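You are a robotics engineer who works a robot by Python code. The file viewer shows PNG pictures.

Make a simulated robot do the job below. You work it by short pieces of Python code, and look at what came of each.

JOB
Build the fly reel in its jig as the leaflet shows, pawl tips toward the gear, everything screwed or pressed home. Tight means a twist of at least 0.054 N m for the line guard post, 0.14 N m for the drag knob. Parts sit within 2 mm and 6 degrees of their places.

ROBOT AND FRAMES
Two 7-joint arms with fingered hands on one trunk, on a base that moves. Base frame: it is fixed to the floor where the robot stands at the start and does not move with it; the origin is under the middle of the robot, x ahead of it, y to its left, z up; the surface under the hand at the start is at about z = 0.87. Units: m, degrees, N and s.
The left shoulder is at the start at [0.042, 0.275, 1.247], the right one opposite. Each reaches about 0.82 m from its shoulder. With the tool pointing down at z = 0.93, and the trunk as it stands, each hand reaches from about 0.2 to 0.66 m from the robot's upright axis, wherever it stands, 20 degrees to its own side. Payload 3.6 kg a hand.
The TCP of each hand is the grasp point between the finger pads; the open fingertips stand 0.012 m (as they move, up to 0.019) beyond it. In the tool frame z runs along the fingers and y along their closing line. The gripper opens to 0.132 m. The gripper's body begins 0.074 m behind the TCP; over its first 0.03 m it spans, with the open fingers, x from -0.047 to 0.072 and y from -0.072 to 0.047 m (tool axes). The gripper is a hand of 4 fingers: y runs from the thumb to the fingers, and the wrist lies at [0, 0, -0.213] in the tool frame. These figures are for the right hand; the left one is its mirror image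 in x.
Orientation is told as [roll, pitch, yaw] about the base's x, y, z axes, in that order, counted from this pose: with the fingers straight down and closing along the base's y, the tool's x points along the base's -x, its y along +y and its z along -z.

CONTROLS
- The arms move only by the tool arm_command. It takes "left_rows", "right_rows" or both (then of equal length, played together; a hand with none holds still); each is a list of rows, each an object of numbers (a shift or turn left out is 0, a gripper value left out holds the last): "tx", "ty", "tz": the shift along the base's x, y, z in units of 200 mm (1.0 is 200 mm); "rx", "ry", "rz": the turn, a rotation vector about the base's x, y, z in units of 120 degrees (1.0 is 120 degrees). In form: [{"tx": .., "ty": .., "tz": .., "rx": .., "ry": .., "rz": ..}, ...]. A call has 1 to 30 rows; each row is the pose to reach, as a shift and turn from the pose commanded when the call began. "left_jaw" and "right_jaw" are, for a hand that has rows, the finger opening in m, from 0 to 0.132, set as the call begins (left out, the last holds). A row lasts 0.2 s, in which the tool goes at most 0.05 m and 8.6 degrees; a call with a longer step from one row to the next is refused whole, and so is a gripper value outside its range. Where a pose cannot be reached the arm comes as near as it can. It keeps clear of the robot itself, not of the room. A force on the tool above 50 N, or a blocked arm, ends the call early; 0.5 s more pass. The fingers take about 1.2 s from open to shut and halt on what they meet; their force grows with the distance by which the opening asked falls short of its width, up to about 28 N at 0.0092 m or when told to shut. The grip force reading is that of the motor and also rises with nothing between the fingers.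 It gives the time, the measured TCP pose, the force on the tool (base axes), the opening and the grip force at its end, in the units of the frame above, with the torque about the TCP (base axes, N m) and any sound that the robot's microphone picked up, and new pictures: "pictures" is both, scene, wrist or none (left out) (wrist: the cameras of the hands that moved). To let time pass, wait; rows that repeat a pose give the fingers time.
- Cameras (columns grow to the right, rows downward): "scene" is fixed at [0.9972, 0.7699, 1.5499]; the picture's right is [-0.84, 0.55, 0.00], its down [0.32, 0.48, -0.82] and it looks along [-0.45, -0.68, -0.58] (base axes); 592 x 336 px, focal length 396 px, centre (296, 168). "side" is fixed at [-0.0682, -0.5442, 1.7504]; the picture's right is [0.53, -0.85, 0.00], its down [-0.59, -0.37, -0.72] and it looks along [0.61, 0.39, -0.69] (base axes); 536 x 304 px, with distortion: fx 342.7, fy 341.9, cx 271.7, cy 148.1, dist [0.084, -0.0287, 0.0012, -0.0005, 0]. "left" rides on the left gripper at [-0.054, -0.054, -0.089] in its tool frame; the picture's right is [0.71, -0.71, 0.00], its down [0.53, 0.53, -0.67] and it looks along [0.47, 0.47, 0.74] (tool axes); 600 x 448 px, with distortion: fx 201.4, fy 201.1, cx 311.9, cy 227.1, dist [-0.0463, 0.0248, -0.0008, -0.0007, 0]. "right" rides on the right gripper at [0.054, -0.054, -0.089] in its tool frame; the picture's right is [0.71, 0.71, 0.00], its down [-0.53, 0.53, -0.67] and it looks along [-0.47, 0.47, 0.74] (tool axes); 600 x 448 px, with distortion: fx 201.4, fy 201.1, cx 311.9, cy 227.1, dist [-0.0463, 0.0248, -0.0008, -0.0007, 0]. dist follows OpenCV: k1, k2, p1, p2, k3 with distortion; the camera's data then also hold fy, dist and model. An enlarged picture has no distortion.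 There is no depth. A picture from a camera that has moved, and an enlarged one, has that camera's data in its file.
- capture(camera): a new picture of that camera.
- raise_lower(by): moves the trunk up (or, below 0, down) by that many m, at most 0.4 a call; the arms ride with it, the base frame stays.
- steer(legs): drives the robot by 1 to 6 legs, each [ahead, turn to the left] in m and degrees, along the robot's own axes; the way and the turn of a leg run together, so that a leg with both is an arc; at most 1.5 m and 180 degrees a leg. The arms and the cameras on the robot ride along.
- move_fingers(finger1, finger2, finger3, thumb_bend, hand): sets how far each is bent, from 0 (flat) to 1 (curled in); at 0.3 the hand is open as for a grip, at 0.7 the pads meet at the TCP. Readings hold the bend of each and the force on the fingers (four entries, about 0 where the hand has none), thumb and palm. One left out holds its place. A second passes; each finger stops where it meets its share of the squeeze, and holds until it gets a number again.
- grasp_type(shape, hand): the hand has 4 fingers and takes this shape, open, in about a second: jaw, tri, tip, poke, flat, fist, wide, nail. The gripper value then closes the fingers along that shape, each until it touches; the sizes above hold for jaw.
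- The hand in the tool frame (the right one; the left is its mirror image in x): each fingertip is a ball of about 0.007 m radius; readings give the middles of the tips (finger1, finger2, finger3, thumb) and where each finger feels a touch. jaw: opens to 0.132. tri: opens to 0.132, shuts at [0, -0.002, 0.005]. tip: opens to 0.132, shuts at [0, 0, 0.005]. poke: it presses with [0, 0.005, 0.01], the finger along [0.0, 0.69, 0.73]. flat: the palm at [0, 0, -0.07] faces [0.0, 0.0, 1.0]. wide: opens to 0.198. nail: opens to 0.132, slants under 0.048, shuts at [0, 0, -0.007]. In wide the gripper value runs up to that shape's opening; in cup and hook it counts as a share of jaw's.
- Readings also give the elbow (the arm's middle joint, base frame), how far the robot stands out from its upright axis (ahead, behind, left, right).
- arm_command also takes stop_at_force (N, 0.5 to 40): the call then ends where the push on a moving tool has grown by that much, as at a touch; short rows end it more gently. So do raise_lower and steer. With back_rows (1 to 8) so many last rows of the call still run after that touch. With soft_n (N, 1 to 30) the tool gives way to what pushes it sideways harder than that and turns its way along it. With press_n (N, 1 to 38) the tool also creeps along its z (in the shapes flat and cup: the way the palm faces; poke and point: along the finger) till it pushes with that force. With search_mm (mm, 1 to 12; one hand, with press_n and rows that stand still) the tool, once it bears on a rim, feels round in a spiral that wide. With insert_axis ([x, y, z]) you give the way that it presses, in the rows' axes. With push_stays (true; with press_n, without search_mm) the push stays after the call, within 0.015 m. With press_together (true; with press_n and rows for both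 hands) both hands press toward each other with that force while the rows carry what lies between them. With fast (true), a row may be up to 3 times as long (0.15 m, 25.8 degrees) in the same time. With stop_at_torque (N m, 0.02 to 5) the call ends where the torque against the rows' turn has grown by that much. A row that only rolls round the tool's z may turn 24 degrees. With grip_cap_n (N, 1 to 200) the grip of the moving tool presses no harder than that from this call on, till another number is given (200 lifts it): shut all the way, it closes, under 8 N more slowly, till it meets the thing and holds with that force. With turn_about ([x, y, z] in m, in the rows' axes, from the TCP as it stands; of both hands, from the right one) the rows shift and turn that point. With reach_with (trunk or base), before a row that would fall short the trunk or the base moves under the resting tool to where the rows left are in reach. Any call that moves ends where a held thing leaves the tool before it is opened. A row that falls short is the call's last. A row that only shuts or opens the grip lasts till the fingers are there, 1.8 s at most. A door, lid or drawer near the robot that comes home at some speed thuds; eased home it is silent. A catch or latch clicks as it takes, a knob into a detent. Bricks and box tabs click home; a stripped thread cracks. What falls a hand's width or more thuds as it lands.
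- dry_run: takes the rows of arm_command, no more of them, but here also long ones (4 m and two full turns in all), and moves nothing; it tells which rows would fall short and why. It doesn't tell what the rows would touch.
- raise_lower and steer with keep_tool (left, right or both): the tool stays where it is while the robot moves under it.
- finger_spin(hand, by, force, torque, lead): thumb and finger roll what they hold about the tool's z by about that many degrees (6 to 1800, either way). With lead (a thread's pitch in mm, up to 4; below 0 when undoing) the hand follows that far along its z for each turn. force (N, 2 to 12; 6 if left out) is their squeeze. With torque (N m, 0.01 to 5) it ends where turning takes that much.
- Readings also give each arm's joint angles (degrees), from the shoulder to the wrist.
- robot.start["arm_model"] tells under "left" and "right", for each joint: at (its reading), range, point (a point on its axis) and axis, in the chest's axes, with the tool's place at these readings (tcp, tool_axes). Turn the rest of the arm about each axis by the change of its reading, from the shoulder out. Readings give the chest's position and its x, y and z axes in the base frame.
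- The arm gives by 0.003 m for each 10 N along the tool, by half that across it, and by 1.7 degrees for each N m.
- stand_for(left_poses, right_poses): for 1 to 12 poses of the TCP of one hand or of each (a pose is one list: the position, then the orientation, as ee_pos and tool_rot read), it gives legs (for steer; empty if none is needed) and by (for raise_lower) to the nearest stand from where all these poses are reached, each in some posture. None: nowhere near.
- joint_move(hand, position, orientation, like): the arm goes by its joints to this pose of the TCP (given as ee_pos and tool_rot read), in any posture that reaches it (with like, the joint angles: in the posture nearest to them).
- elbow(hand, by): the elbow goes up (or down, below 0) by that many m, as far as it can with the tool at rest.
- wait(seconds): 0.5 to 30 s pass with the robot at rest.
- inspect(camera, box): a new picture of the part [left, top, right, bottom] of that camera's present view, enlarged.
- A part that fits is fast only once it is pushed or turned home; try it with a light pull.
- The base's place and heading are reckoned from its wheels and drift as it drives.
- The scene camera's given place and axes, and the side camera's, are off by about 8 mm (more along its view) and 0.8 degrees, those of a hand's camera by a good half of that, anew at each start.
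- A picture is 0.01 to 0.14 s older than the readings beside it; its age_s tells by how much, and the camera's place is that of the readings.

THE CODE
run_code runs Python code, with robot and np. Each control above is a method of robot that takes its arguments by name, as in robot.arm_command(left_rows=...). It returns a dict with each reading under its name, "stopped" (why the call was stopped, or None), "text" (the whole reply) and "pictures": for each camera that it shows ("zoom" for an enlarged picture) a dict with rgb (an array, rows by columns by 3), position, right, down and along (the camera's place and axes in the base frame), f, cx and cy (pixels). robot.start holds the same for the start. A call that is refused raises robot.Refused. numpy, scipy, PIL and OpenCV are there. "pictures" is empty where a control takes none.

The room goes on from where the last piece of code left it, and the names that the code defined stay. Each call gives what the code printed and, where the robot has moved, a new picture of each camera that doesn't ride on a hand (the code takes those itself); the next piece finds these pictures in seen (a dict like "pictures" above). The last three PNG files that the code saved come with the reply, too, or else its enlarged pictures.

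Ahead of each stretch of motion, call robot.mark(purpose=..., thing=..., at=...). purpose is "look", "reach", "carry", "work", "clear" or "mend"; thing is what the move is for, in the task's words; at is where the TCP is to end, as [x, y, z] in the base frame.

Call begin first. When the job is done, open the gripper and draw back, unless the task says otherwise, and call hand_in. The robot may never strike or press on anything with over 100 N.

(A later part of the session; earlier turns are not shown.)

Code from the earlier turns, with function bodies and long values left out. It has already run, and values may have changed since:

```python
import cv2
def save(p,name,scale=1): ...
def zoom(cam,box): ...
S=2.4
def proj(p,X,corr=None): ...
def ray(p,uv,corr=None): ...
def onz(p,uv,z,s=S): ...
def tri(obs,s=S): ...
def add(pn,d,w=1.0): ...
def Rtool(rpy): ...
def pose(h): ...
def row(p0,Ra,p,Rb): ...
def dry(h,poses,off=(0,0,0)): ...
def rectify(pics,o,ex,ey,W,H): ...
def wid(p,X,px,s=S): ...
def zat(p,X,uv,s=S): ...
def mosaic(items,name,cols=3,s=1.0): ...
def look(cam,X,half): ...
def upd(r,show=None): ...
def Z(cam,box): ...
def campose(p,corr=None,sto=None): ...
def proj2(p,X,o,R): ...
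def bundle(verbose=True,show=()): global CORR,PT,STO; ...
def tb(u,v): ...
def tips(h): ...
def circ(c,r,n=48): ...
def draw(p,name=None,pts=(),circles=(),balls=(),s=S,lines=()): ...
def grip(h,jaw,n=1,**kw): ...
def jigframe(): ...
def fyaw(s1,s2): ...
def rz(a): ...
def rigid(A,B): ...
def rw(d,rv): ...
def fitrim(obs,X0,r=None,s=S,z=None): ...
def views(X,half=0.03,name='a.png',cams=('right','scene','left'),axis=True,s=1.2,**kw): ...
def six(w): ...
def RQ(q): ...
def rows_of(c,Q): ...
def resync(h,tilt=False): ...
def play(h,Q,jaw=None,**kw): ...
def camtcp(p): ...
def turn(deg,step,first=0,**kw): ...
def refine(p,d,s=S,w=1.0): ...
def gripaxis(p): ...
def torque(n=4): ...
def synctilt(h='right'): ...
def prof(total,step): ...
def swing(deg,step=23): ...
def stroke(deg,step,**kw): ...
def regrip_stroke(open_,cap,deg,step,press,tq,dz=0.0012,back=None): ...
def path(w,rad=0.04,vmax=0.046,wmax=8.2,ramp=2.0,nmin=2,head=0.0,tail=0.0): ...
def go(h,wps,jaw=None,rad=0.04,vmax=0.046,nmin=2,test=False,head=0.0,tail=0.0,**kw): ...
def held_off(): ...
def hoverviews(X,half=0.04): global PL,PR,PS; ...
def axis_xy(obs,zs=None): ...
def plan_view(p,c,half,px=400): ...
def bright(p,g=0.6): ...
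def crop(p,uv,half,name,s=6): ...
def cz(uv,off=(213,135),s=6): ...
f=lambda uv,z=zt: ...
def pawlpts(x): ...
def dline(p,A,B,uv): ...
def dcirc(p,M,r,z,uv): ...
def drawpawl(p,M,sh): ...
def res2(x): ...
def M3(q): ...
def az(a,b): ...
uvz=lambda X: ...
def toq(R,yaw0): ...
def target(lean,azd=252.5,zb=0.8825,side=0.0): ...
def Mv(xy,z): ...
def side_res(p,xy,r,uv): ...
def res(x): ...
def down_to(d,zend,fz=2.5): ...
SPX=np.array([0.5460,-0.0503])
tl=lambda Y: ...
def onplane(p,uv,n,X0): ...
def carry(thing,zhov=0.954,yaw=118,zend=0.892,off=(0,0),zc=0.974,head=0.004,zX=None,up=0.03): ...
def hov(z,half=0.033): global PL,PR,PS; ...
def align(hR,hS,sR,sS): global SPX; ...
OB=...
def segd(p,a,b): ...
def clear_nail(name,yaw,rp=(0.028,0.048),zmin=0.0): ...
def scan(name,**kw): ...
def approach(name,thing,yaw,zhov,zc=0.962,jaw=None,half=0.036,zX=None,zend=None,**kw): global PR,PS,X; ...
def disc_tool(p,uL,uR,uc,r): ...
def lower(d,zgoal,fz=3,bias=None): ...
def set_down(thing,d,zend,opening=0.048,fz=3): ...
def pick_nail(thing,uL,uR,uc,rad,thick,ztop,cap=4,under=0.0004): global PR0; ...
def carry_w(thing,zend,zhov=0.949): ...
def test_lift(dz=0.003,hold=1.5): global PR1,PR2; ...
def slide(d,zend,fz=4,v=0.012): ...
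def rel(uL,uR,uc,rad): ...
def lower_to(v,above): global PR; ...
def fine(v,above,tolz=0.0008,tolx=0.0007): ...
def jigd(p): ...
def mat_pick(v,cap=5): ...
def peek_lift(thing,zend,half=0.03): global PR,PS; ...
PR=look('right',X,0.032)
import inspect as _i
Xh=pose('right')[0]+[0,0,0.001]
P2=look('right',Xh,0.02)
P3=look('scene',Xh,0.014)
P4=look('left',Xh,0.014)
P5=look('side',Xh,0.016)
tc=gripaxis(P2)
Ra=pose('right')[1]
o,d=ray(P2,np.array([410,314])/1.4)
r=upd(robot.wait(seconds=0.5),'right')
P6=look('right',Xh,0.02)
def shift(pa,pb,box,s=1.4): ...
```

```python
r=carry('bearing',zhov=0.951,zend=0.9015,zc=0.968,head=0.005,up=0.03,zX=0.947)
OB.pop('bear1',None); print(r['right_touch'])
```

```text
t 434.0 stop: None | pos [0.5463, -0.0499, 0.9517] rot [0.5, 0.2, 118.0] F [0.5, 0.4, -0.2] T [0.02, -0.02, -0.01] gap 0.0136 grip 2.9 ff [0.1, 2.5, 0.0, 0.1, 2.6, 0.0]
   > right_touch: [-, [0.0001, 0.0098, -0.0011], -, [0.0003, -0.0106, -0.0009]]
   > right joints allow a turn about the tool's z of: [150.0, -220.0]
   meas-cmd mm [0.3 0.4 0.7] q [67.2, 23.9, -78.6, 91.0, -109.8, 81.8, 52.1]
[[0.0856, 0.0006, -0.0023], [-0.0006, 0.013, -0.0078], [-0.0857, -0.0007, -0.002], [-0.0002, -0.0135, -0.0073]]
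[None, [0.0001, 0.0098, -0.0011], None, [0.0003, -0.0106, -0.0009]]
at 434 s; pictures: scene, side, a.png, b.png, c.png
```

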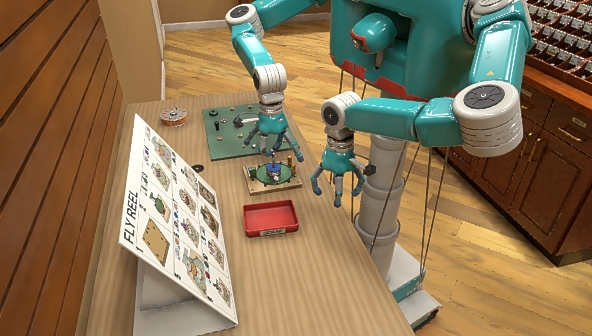

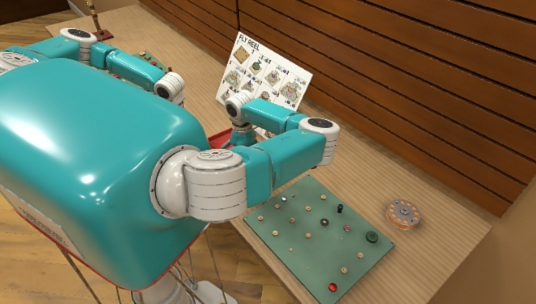

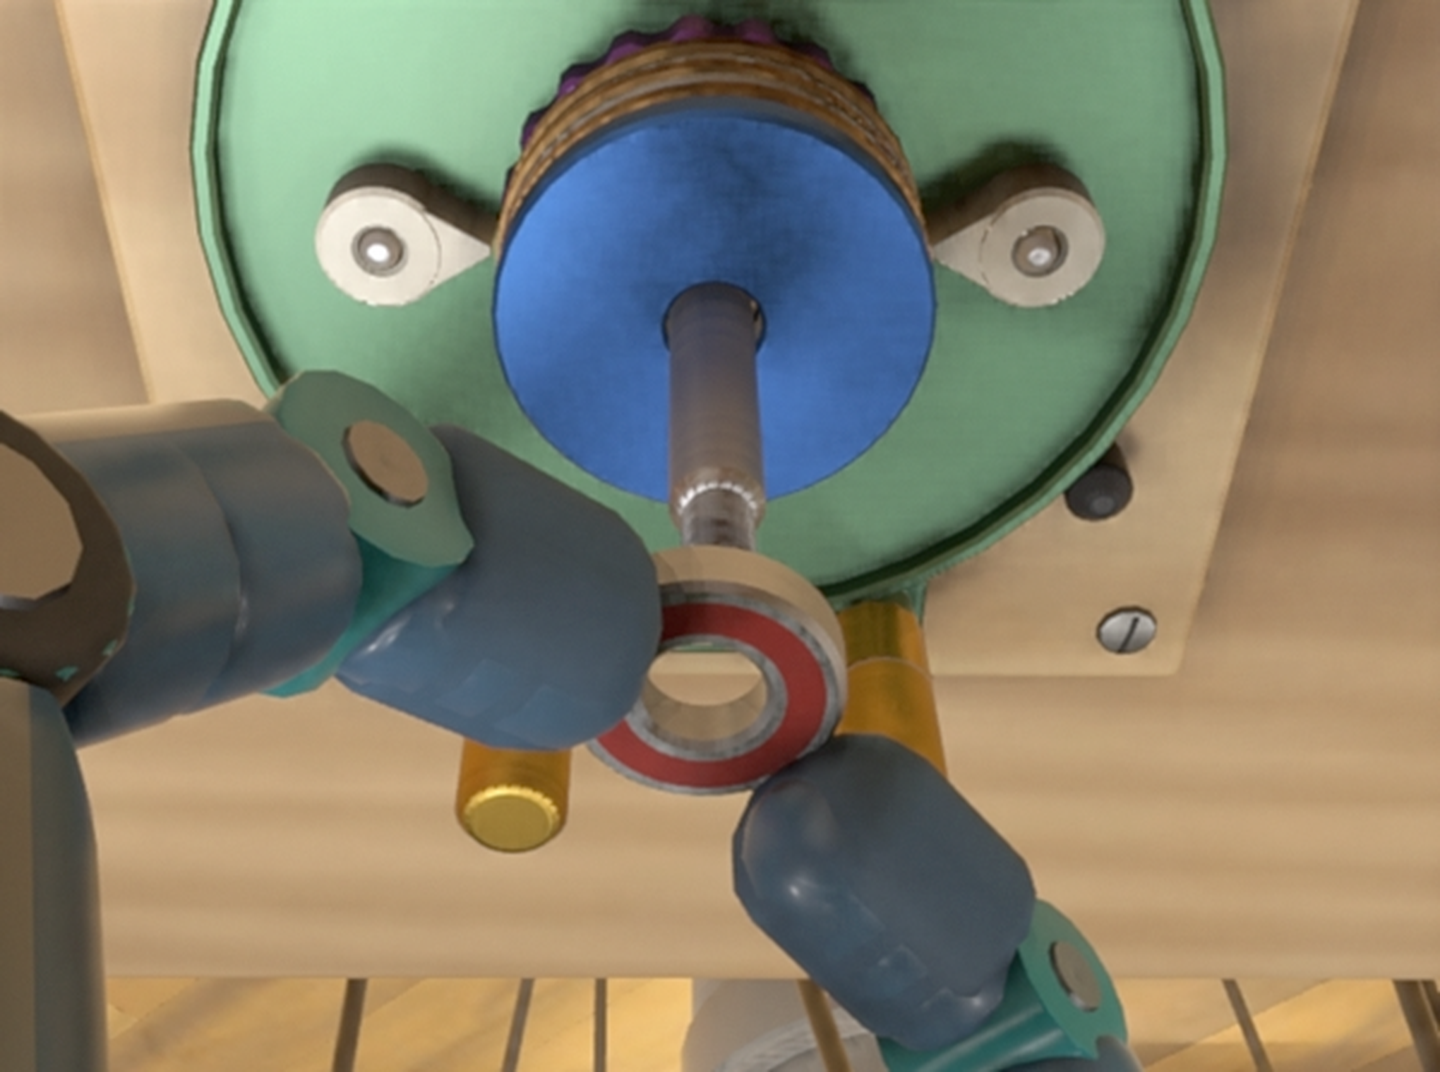

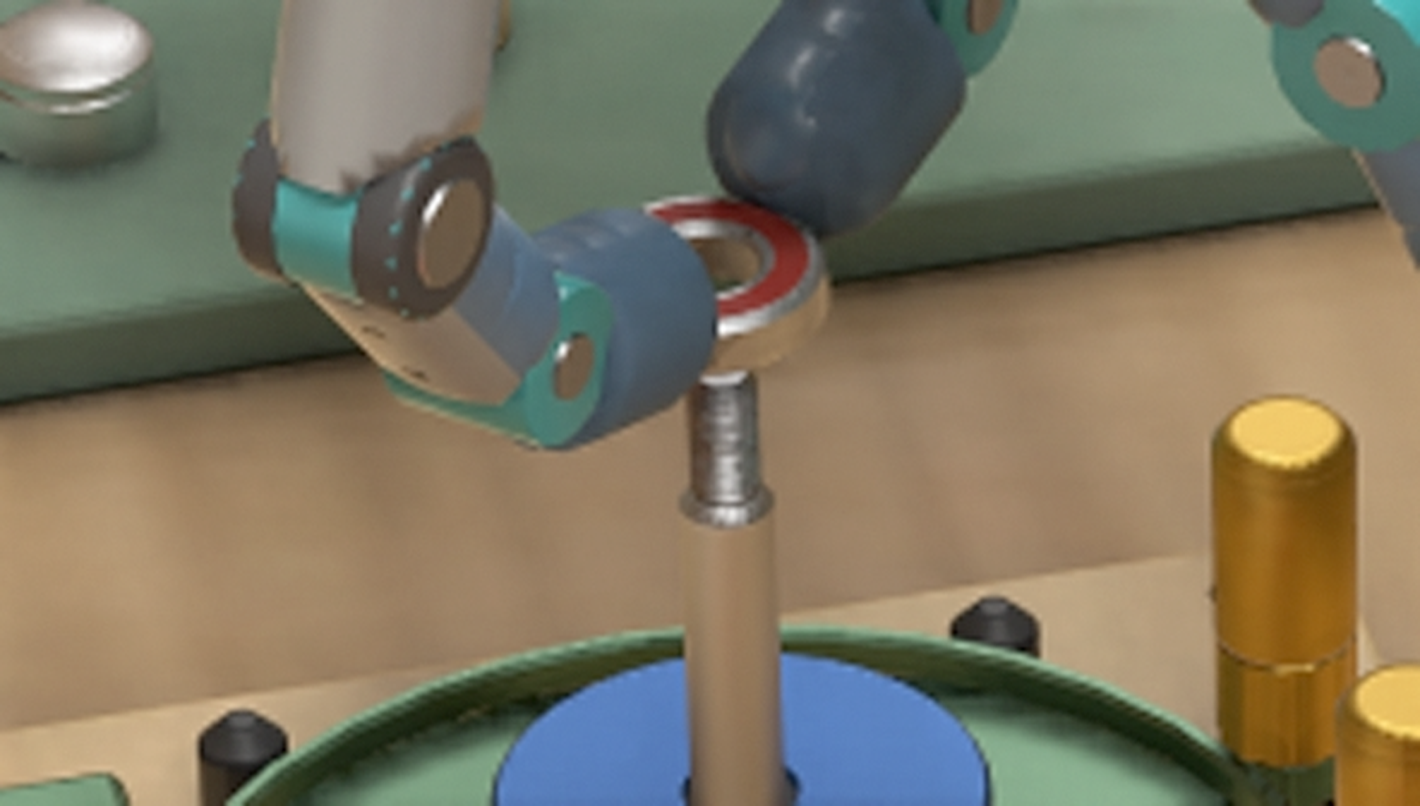

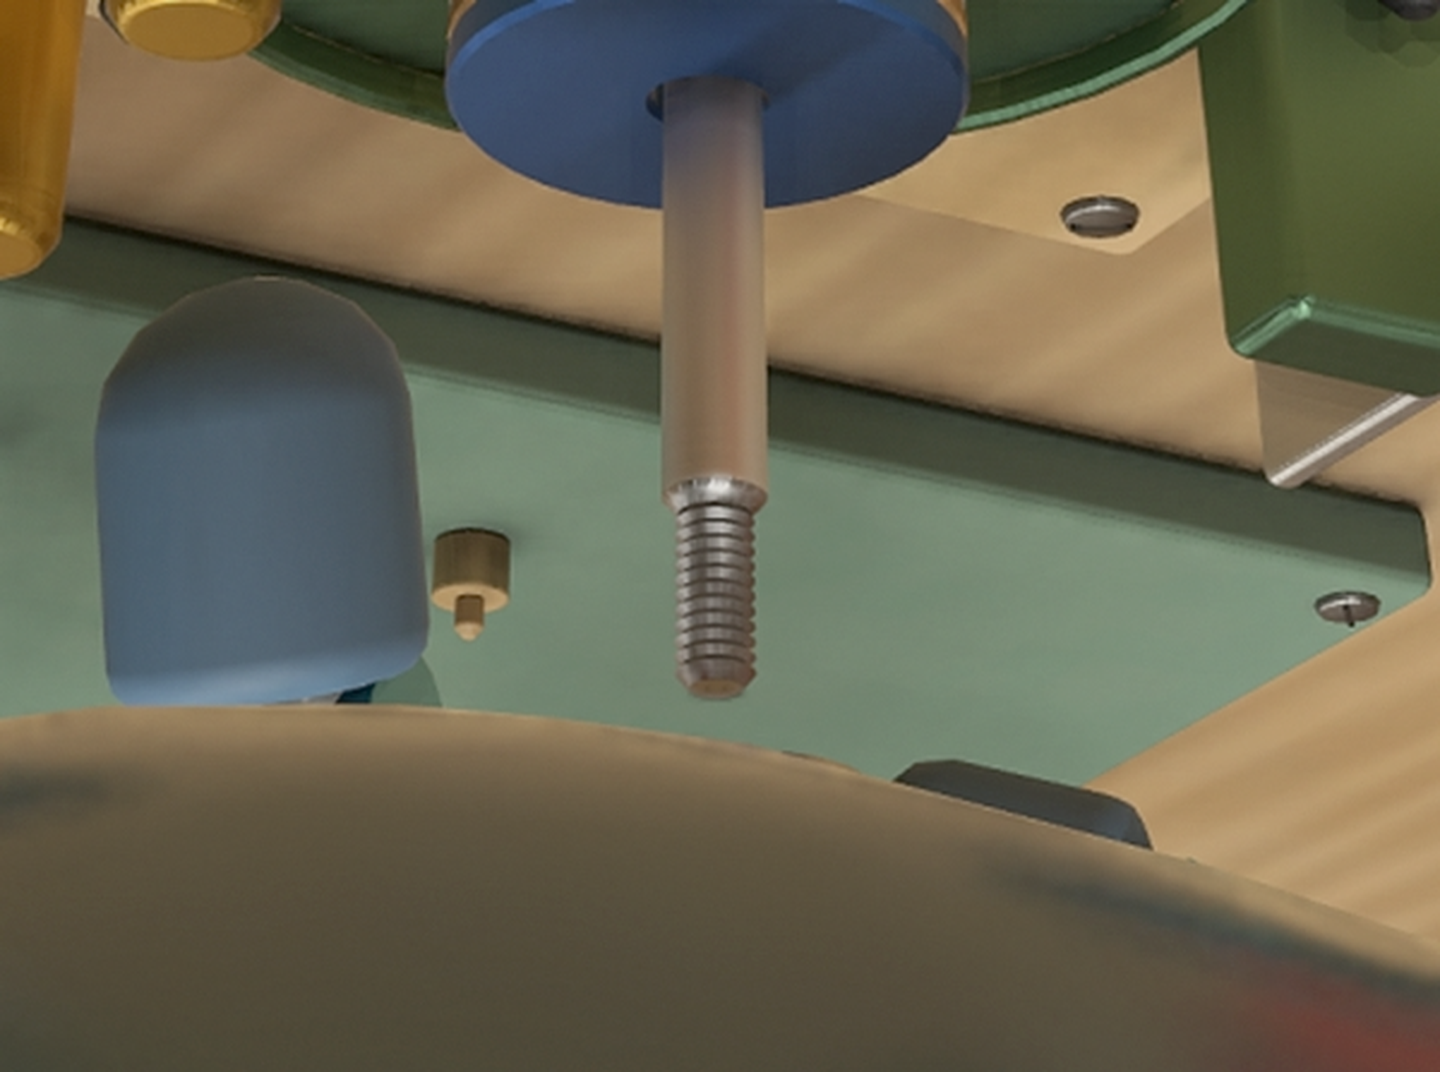

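```python
d=align((706,693),(713,262),(718,500),(727,505))
if np.linalg.norm(d)<0.004:
    ok=set_down('bearing',d,0.9017,opening=0.030)
    hov(0.915)
```

```text
hole [ 0.546  -0.0491] z 0.9527 0.9534 spindle [ 0.545  -0.0501] d mm [-1.01 -1.03] tcp [ 0.5457 -0.0491  0.9523]
t 436.1 stop: stopped in row 8 (right hand): the force on the tool changed by as much as was asked; the commanded pose now lies on the row's line, as far along as the tool got | pos [0.546, -0.0511, 0.9314] rot [0.4, 0.2, 118.0] F [-0.3, 0.5, -0.3] T [-0.02, -0.01, -0.03] gap 0.0136 grip 2.8 ff [0.0, 2.6, 0.0, 0.1, 2.6, 0.2]
   > right_touch: [-, [0.0002, 0.0094, -0.0013], -, [-0.0002, -0.0098, -0.0009]]
   > right joints allow a turn about the tool's z of: [150.0, -220.0]
   > stopped in row 8 (right hand): the force on the tool changed by as much as was asked; the commanded pose now lies on the row's line, as far along as the tool got
   meas-cmd mm [0. 0. 0.] q [65.5, 23.1, -79.9, 89.0, -111.4, 79.8, 51.3]
STOPPED HIGH
at 436 s; pictures: scene, side, a.png, b.png, c.png
```

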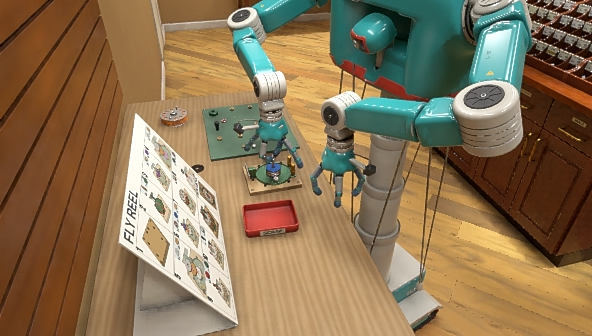

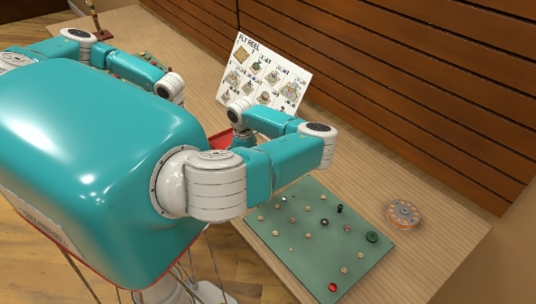

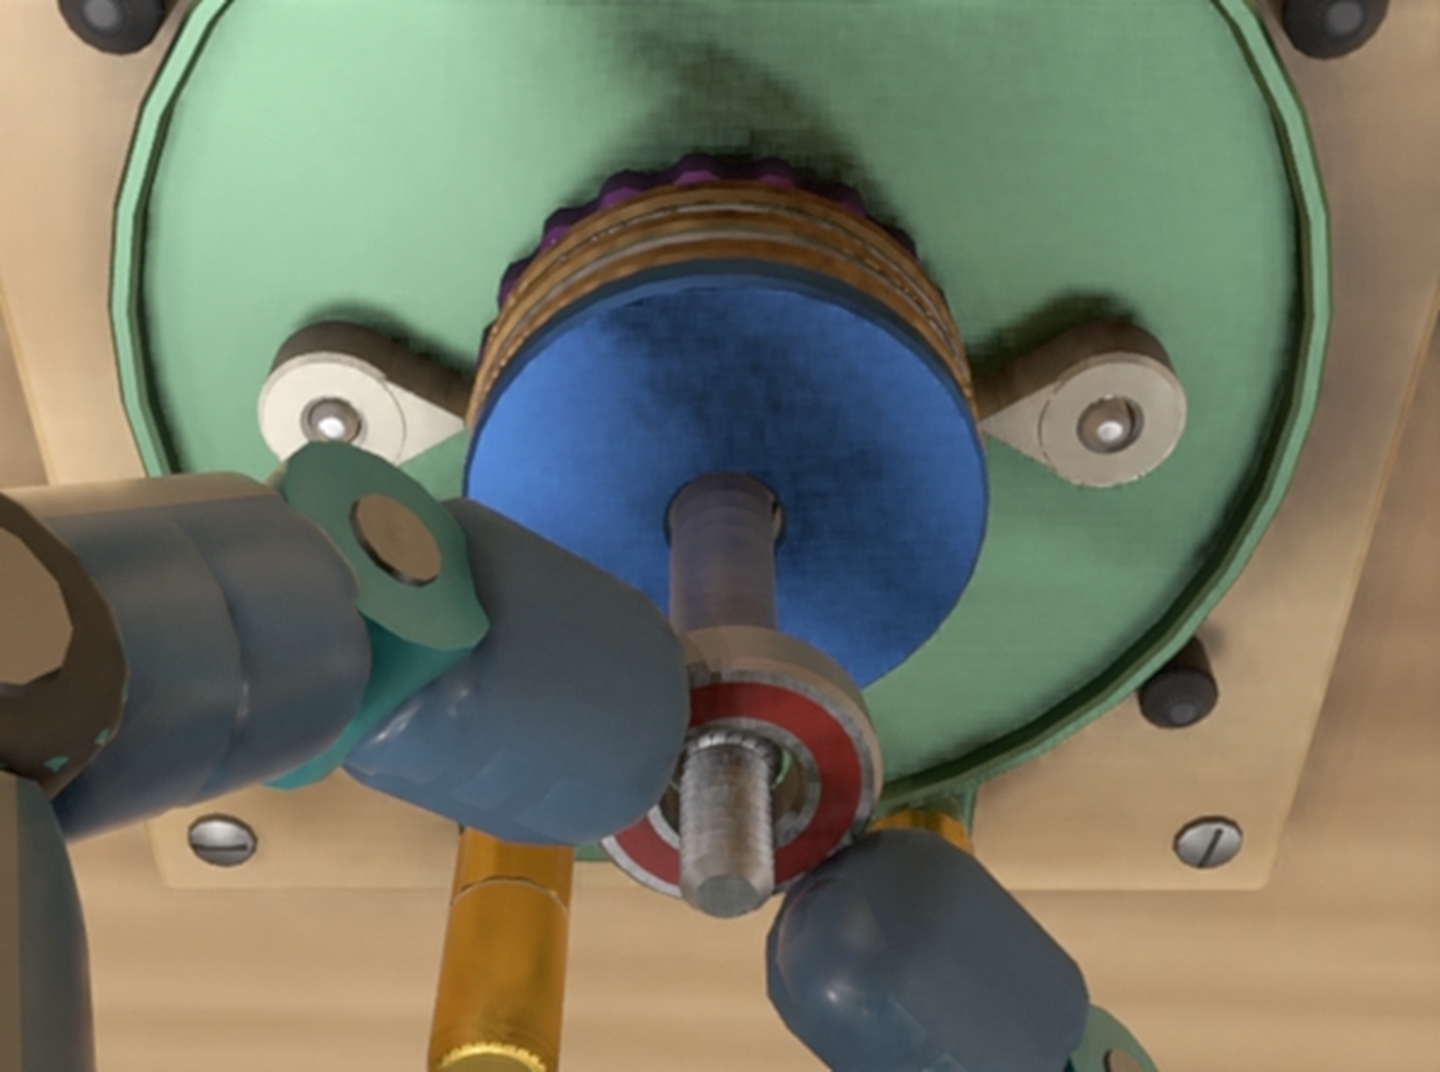

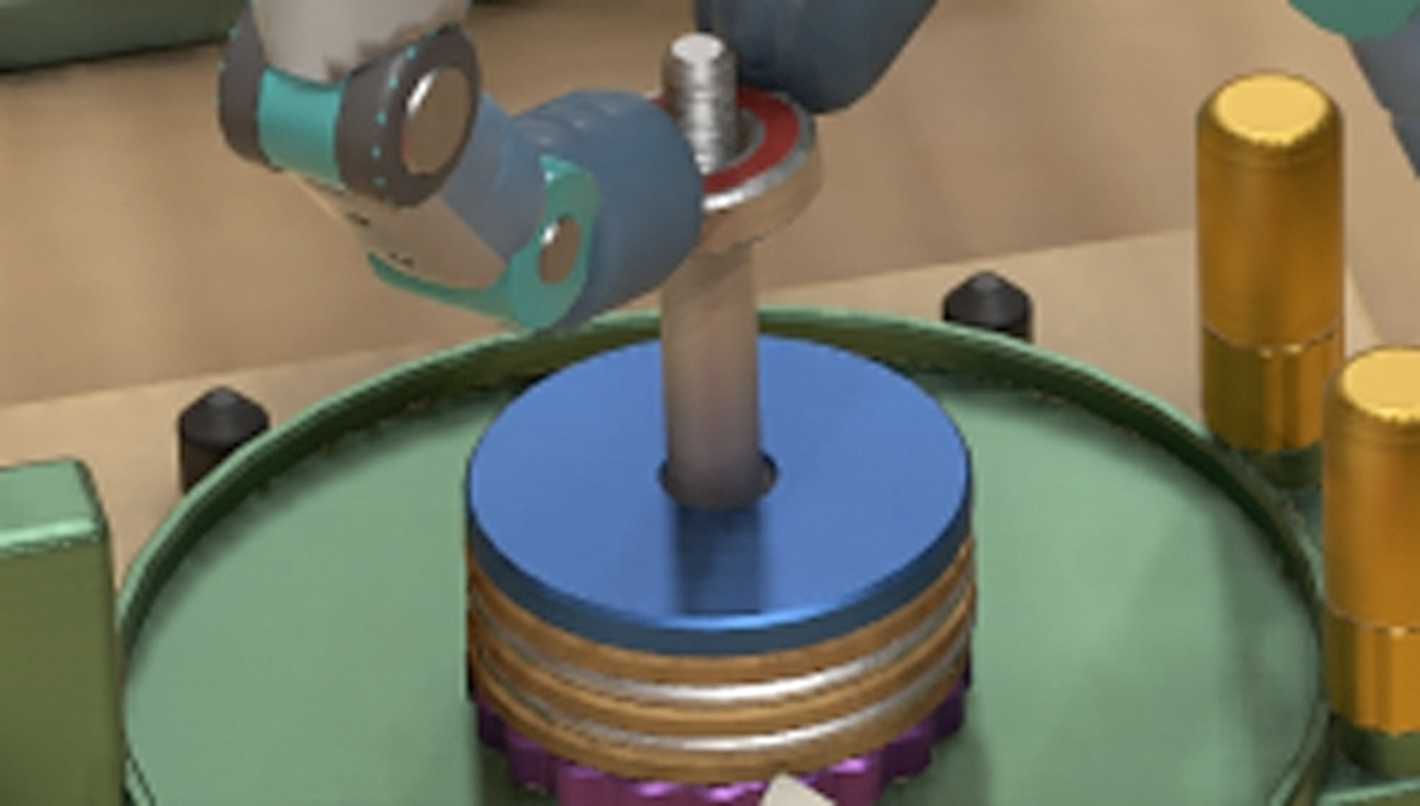

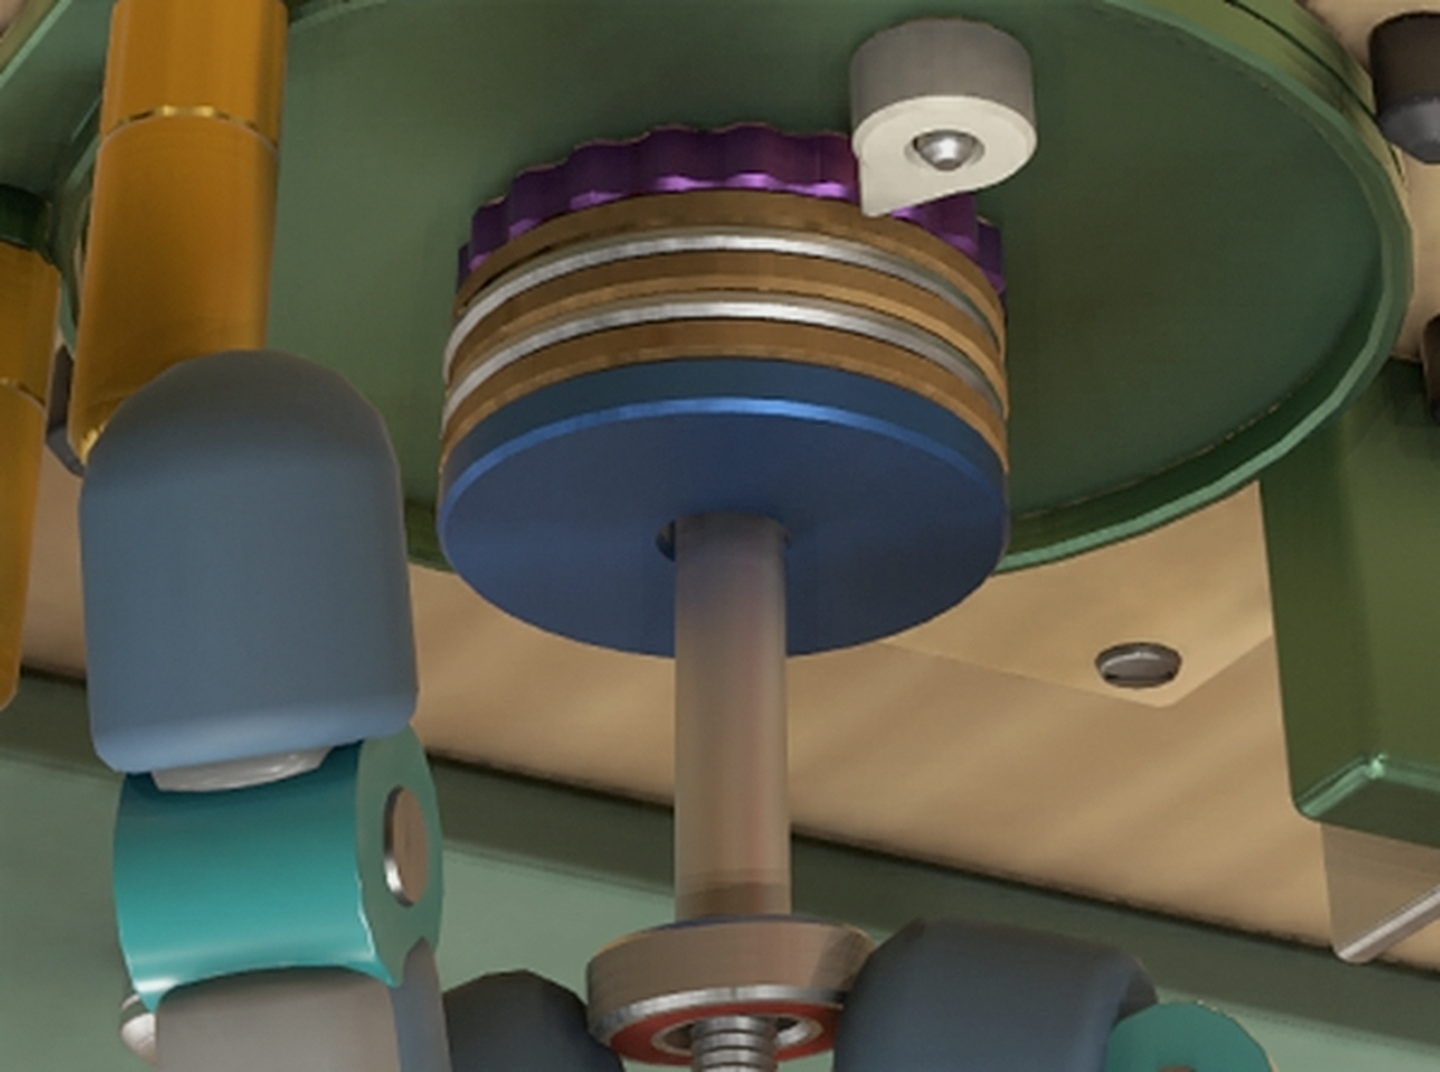

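```python
robot.mark(purpose='carry',thing='bearing',at=[SPX[0],SPX[1],0.9017])
ok=set_down('bearing',np.array([0.0002,0.0007]),0.9017,opening=0.030,fz=3.5)
hov(0.915)
```

```text
t 438.6 stop: stopped in row 8 (right hand): the force on the tool changed by as much as was asked; the commanded pose now lies on the row's line, as far along as the tool got | pos [0.5451, -0.0498, 0.9015] rot [0.4, 0.2, 118.0] F [0.5, 0.2, 1.4] T [0.03, 0.0, 0.02] gap 0.0144 grip 3.0 ff [0.0, 3.0, 0.1, 0.0, 3.9, 0.0]
   > right_touch: [-, [0.0006, 0.0105, -0.001], -, [-0.0001, -0.0086, -0.0017]]
   > right joints allow a turn about the tool's z of: [150.0, -220.0]
   > stopped in row 8 (right hand): the force on the tool changed by as much as was asked; the commanded pose now lies on the row's line, as far along as the tool got
   meas-cmd mm [0. 0. 0.] q [63.4, 21.2, -81.7, 85.0, -113.5, 76.9, 49.8]
t 439.9 stop: None | pos [0.5445, -0.0505, 0.9007] rot [0.4, 0.2, 118.0] F [0.0, 0.4, 0.1] T [0.0, -0.02, 0.03] gap 0.0295 grip 0.0 ff [0.0, 0.0, 0.0, 0.1, 0.0, 0.1]
   > left_mean force: [-0.12, -0.03, -0.28]
   > right_mean force: [0.46, 0.17, 0.65]
   > right joints allow a turn about the tool's z of: [150.0, -220.0]
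   tips mm [[95.6, 0.4, -7.7], [0.0, 21.8, -6.9], [-96.2, 0.1, -9.1], [0.2, -22.6, -6.5]]
at 440 s; pictures: scene, side, a.png, b.png, c.png
```

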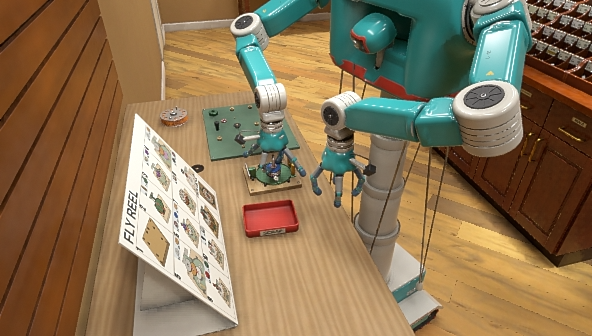

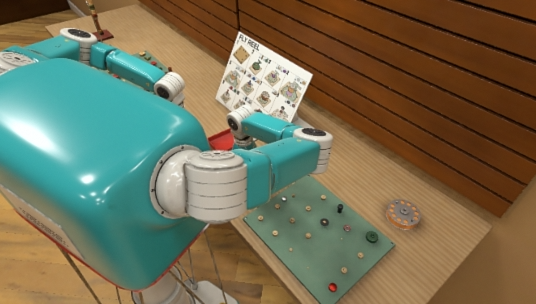

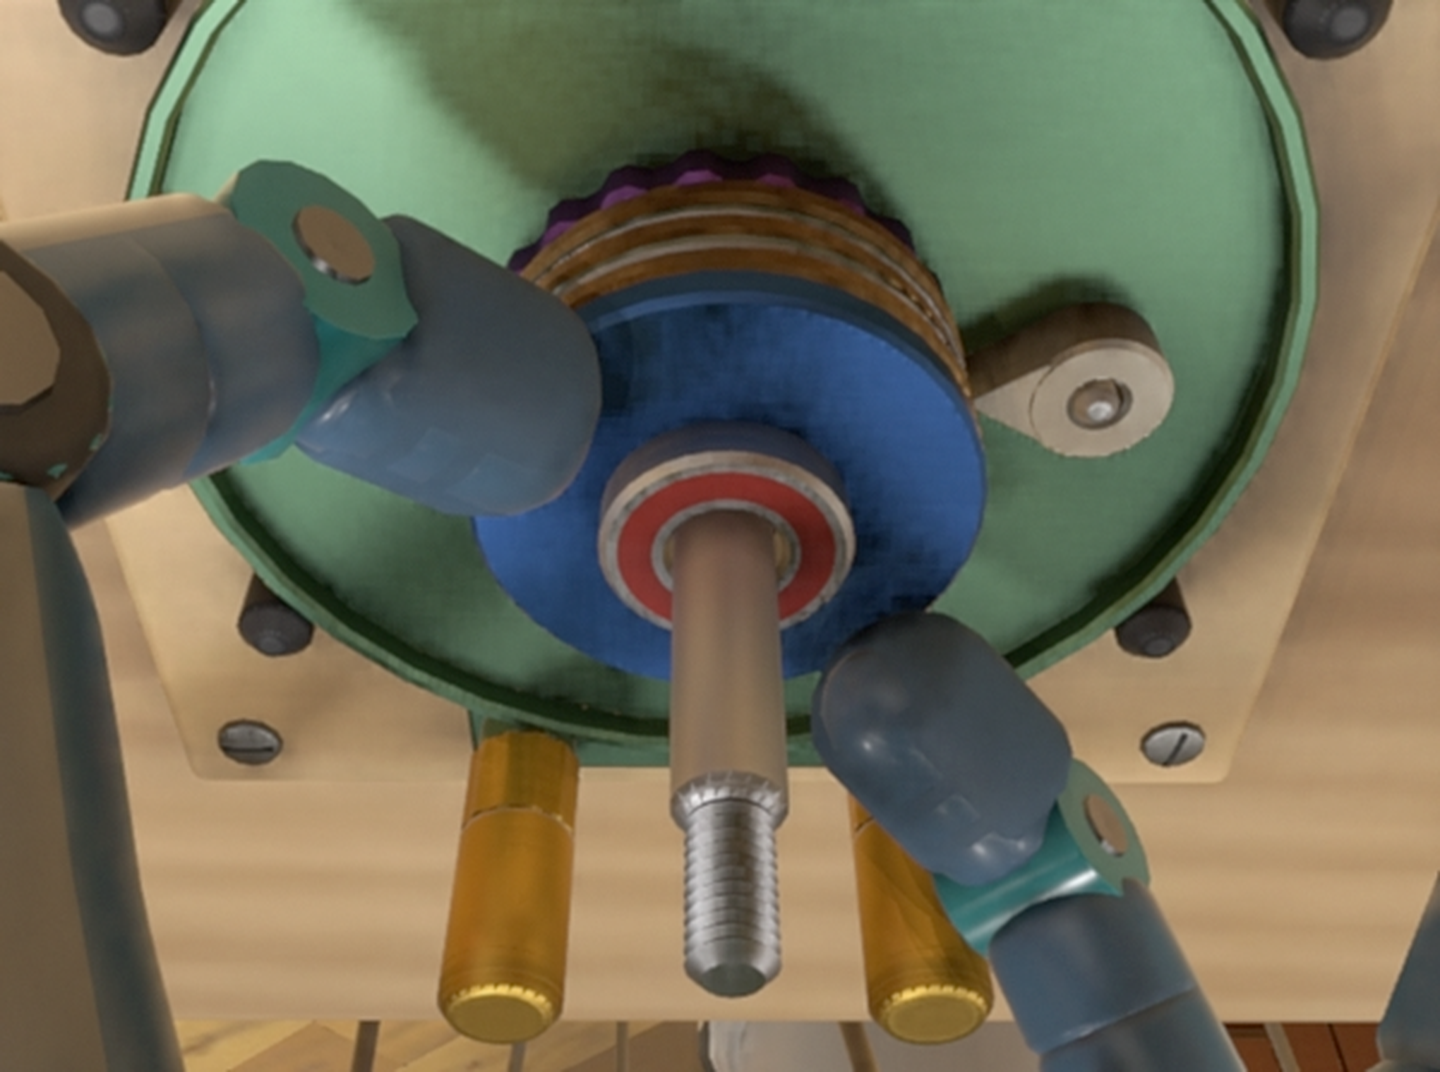

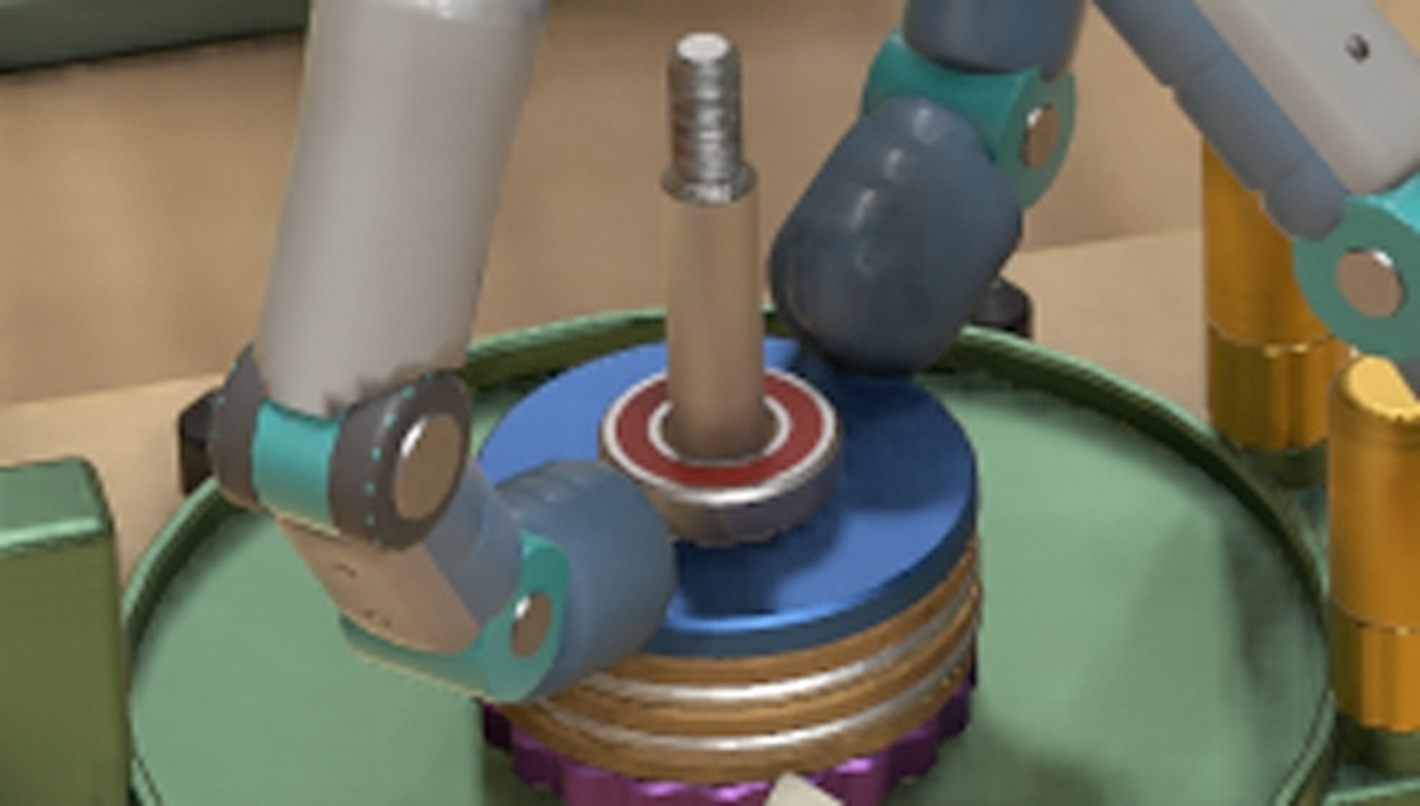

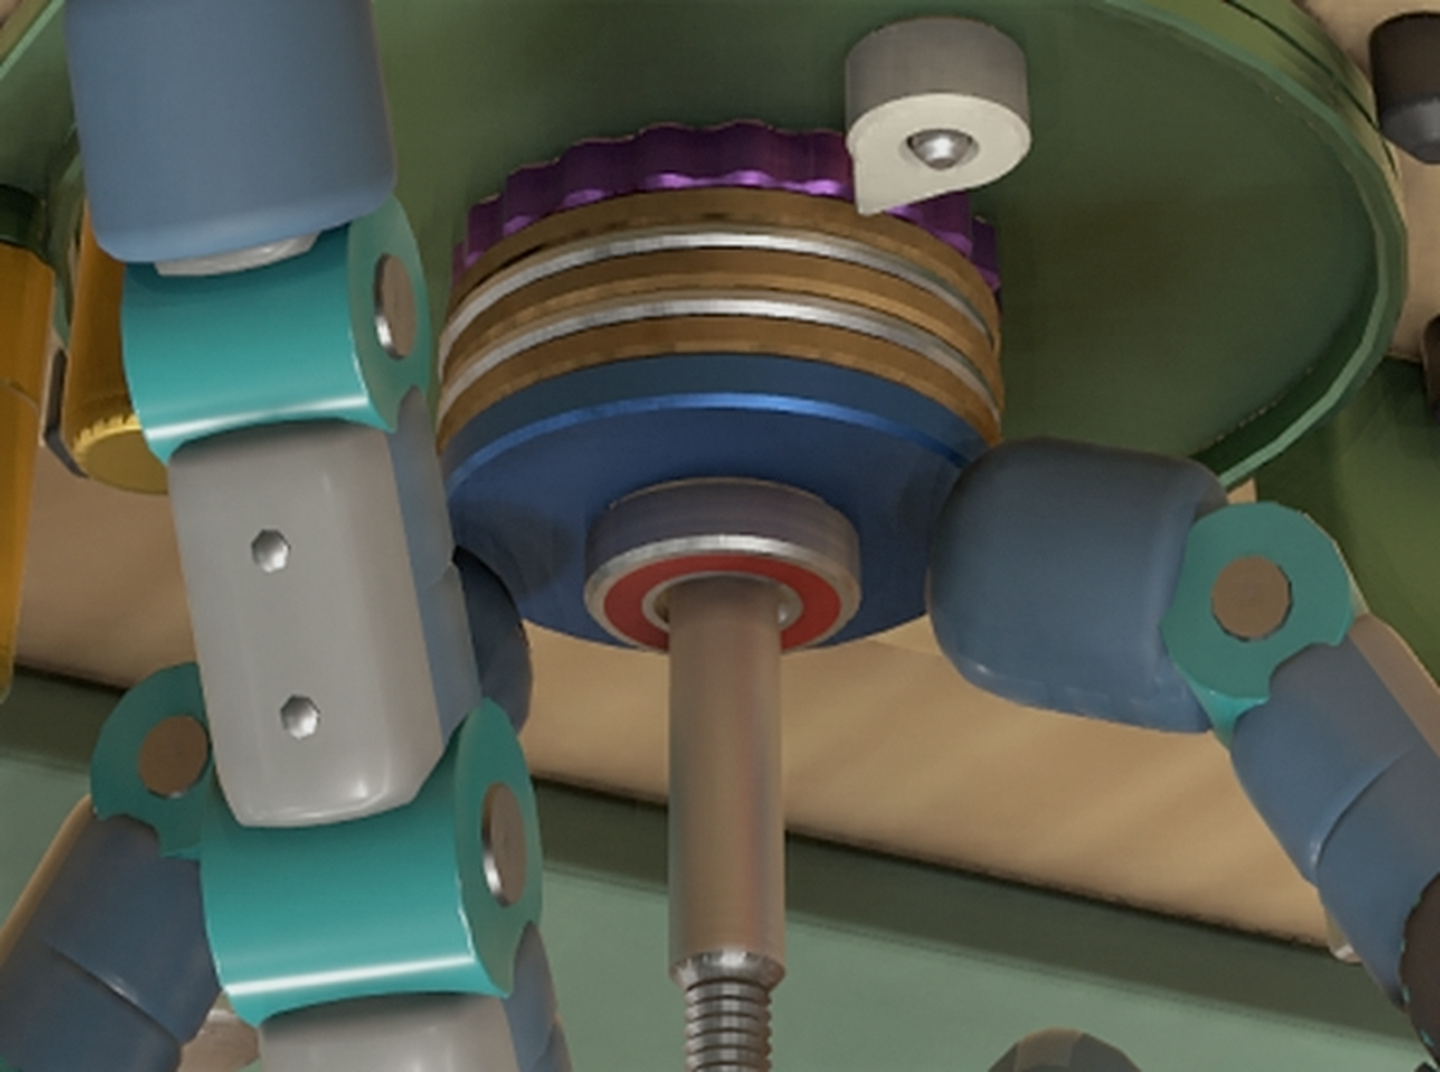

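```python
Xs=np.array([0.669,-0.551,0.885])
P1=look('scene',Xs,0.05); P2=look('side',Xs,0.06)
save(bright(P1,0.8),'a.png',S); save(bright(P2,0.8),'b.png',S)
print(PT.keys(), PT.get('spool'))
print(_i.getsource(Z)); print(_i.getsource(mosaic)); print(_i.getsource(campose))
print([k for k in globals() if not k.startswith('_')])
```

```text
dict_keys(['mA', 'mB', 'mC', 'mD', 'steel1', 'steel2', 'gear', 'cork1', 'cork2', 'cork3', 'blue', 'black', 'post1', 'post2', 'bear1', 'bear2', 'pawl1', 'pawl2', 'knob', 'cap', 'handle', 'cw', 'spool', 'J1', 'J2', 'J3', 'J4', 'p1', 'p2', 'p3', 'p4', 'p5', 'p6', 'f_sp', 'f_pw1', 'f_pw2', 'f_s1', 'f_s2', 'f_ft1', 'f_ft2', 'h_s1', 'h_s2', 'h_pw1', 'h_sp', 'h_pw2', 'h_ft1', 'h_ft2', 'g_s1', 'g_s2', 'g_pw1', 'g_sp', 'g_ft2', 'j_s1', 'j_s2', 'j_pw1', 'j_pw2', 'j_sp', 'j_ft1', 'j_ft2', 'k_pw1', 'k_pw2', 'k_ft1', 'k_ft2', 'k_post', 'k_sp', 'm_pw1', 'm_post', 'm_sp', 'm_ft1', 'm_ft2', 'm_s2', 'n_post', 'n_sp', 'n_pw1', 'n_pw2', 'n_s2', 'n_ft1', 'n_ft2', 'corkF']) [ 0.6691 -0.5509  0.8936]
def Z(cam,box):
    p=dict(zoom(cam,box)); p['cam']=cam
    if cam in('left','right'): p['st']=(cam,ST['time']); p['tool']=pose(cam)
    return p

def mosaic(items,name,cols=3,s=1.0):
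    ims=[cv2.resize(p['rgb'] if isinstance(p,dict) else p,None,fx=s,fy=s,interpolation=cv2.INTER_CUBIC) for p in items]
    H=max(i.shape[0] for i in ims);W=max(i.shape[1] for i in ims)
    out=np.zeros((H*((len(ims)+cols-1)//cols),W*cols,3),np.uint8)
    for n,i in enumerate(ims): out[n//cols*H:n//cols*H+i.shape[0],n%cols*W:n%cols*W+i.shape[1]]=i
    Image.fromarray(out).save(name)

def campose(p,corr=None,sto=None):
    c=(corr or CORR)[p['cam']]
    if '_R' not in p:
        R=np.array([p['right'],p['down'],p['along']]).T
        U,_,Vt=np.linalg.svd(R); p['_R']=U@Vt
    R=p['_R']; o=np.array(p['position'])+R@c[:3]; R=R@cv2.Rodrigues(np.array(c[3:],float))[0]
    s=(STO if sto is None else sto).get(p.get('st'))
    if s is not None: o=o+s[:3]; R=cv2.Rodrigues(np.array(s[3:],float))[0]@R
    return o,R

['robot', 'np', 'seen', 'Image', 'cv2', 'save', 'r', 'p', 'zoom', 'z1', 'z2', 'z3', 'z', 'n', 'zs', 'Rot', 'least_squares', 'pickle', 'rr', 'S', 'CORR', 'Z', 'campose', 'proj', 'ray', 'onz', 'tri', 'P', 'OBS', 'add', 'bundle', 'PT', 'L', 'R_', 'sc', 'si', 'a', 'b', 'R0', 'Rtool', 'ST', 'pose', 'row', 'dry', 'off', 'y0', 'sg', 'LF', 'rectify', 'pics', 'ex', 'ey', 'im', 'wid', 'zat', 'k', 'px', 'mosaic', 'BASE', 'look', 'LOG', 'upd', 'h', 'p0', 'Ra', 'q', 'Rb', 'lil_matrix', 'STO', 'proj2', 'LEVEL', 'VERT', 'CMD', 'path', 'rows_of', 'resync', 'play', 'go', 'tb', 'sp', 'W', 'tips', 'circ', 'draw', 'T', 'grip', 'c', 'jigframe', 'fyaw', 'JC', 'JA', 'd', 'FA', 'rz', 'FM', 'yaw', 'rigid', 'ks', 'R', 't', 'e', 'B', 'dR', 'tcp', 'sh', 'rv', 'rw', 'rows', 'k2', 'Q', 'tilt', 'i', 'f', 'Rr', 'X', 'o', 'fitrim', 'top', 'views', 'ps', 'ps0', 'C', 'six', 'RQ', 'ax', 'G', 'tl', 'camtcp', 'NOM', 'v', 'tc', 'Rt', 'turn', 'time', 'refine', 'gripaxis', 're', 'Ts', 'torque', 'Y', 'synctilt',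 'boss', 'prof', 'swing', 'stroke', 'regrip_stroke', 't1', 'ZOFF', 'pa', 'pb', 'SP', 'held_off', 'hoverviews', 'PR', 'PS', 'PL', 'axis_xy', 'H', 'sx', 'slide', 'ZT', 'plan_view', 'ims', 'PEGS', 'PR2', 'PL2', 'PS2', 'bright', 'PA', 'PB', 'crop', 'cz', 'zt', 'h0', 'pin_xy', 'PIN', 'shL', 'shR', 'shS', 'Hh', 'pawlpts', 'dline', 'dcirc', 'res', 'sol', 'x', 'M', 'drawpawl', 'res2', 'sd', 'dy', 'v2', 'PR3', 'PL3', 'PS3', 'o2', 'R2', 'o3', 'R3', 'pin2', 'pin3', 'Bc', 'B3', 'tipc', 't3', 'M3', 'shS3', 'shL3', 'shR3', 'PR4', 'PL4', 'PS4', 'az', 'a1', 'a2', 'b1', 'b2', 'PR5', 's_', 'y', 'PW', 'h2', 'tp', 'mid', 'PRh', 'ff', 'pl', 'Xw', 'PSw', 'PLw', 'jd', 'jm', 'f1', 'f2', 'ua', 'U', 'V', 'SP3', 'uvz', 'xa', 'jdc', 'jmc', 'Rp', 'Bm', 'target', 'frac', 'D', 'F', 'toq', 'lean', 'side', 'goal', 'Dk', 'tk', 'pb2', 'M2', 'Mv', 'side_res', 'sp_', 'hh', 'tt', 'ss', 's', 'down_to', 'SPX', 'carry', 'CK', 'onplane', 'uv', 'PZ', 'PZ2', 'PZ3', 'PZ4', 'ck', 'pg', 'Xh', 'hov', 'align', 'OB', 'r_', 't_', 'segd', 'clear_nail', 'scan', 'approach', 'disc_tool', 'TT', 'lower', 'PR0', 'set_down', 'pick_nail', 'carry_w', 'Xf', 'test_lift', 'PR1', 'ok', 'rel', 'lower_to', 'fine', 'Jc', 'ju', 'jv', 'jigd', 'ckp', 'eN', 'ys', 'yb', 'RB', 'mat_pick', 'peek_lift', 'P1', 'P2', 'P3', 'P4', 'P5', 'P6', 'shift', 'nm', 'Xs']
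at 440 s; pictures: a.png, b.png
```

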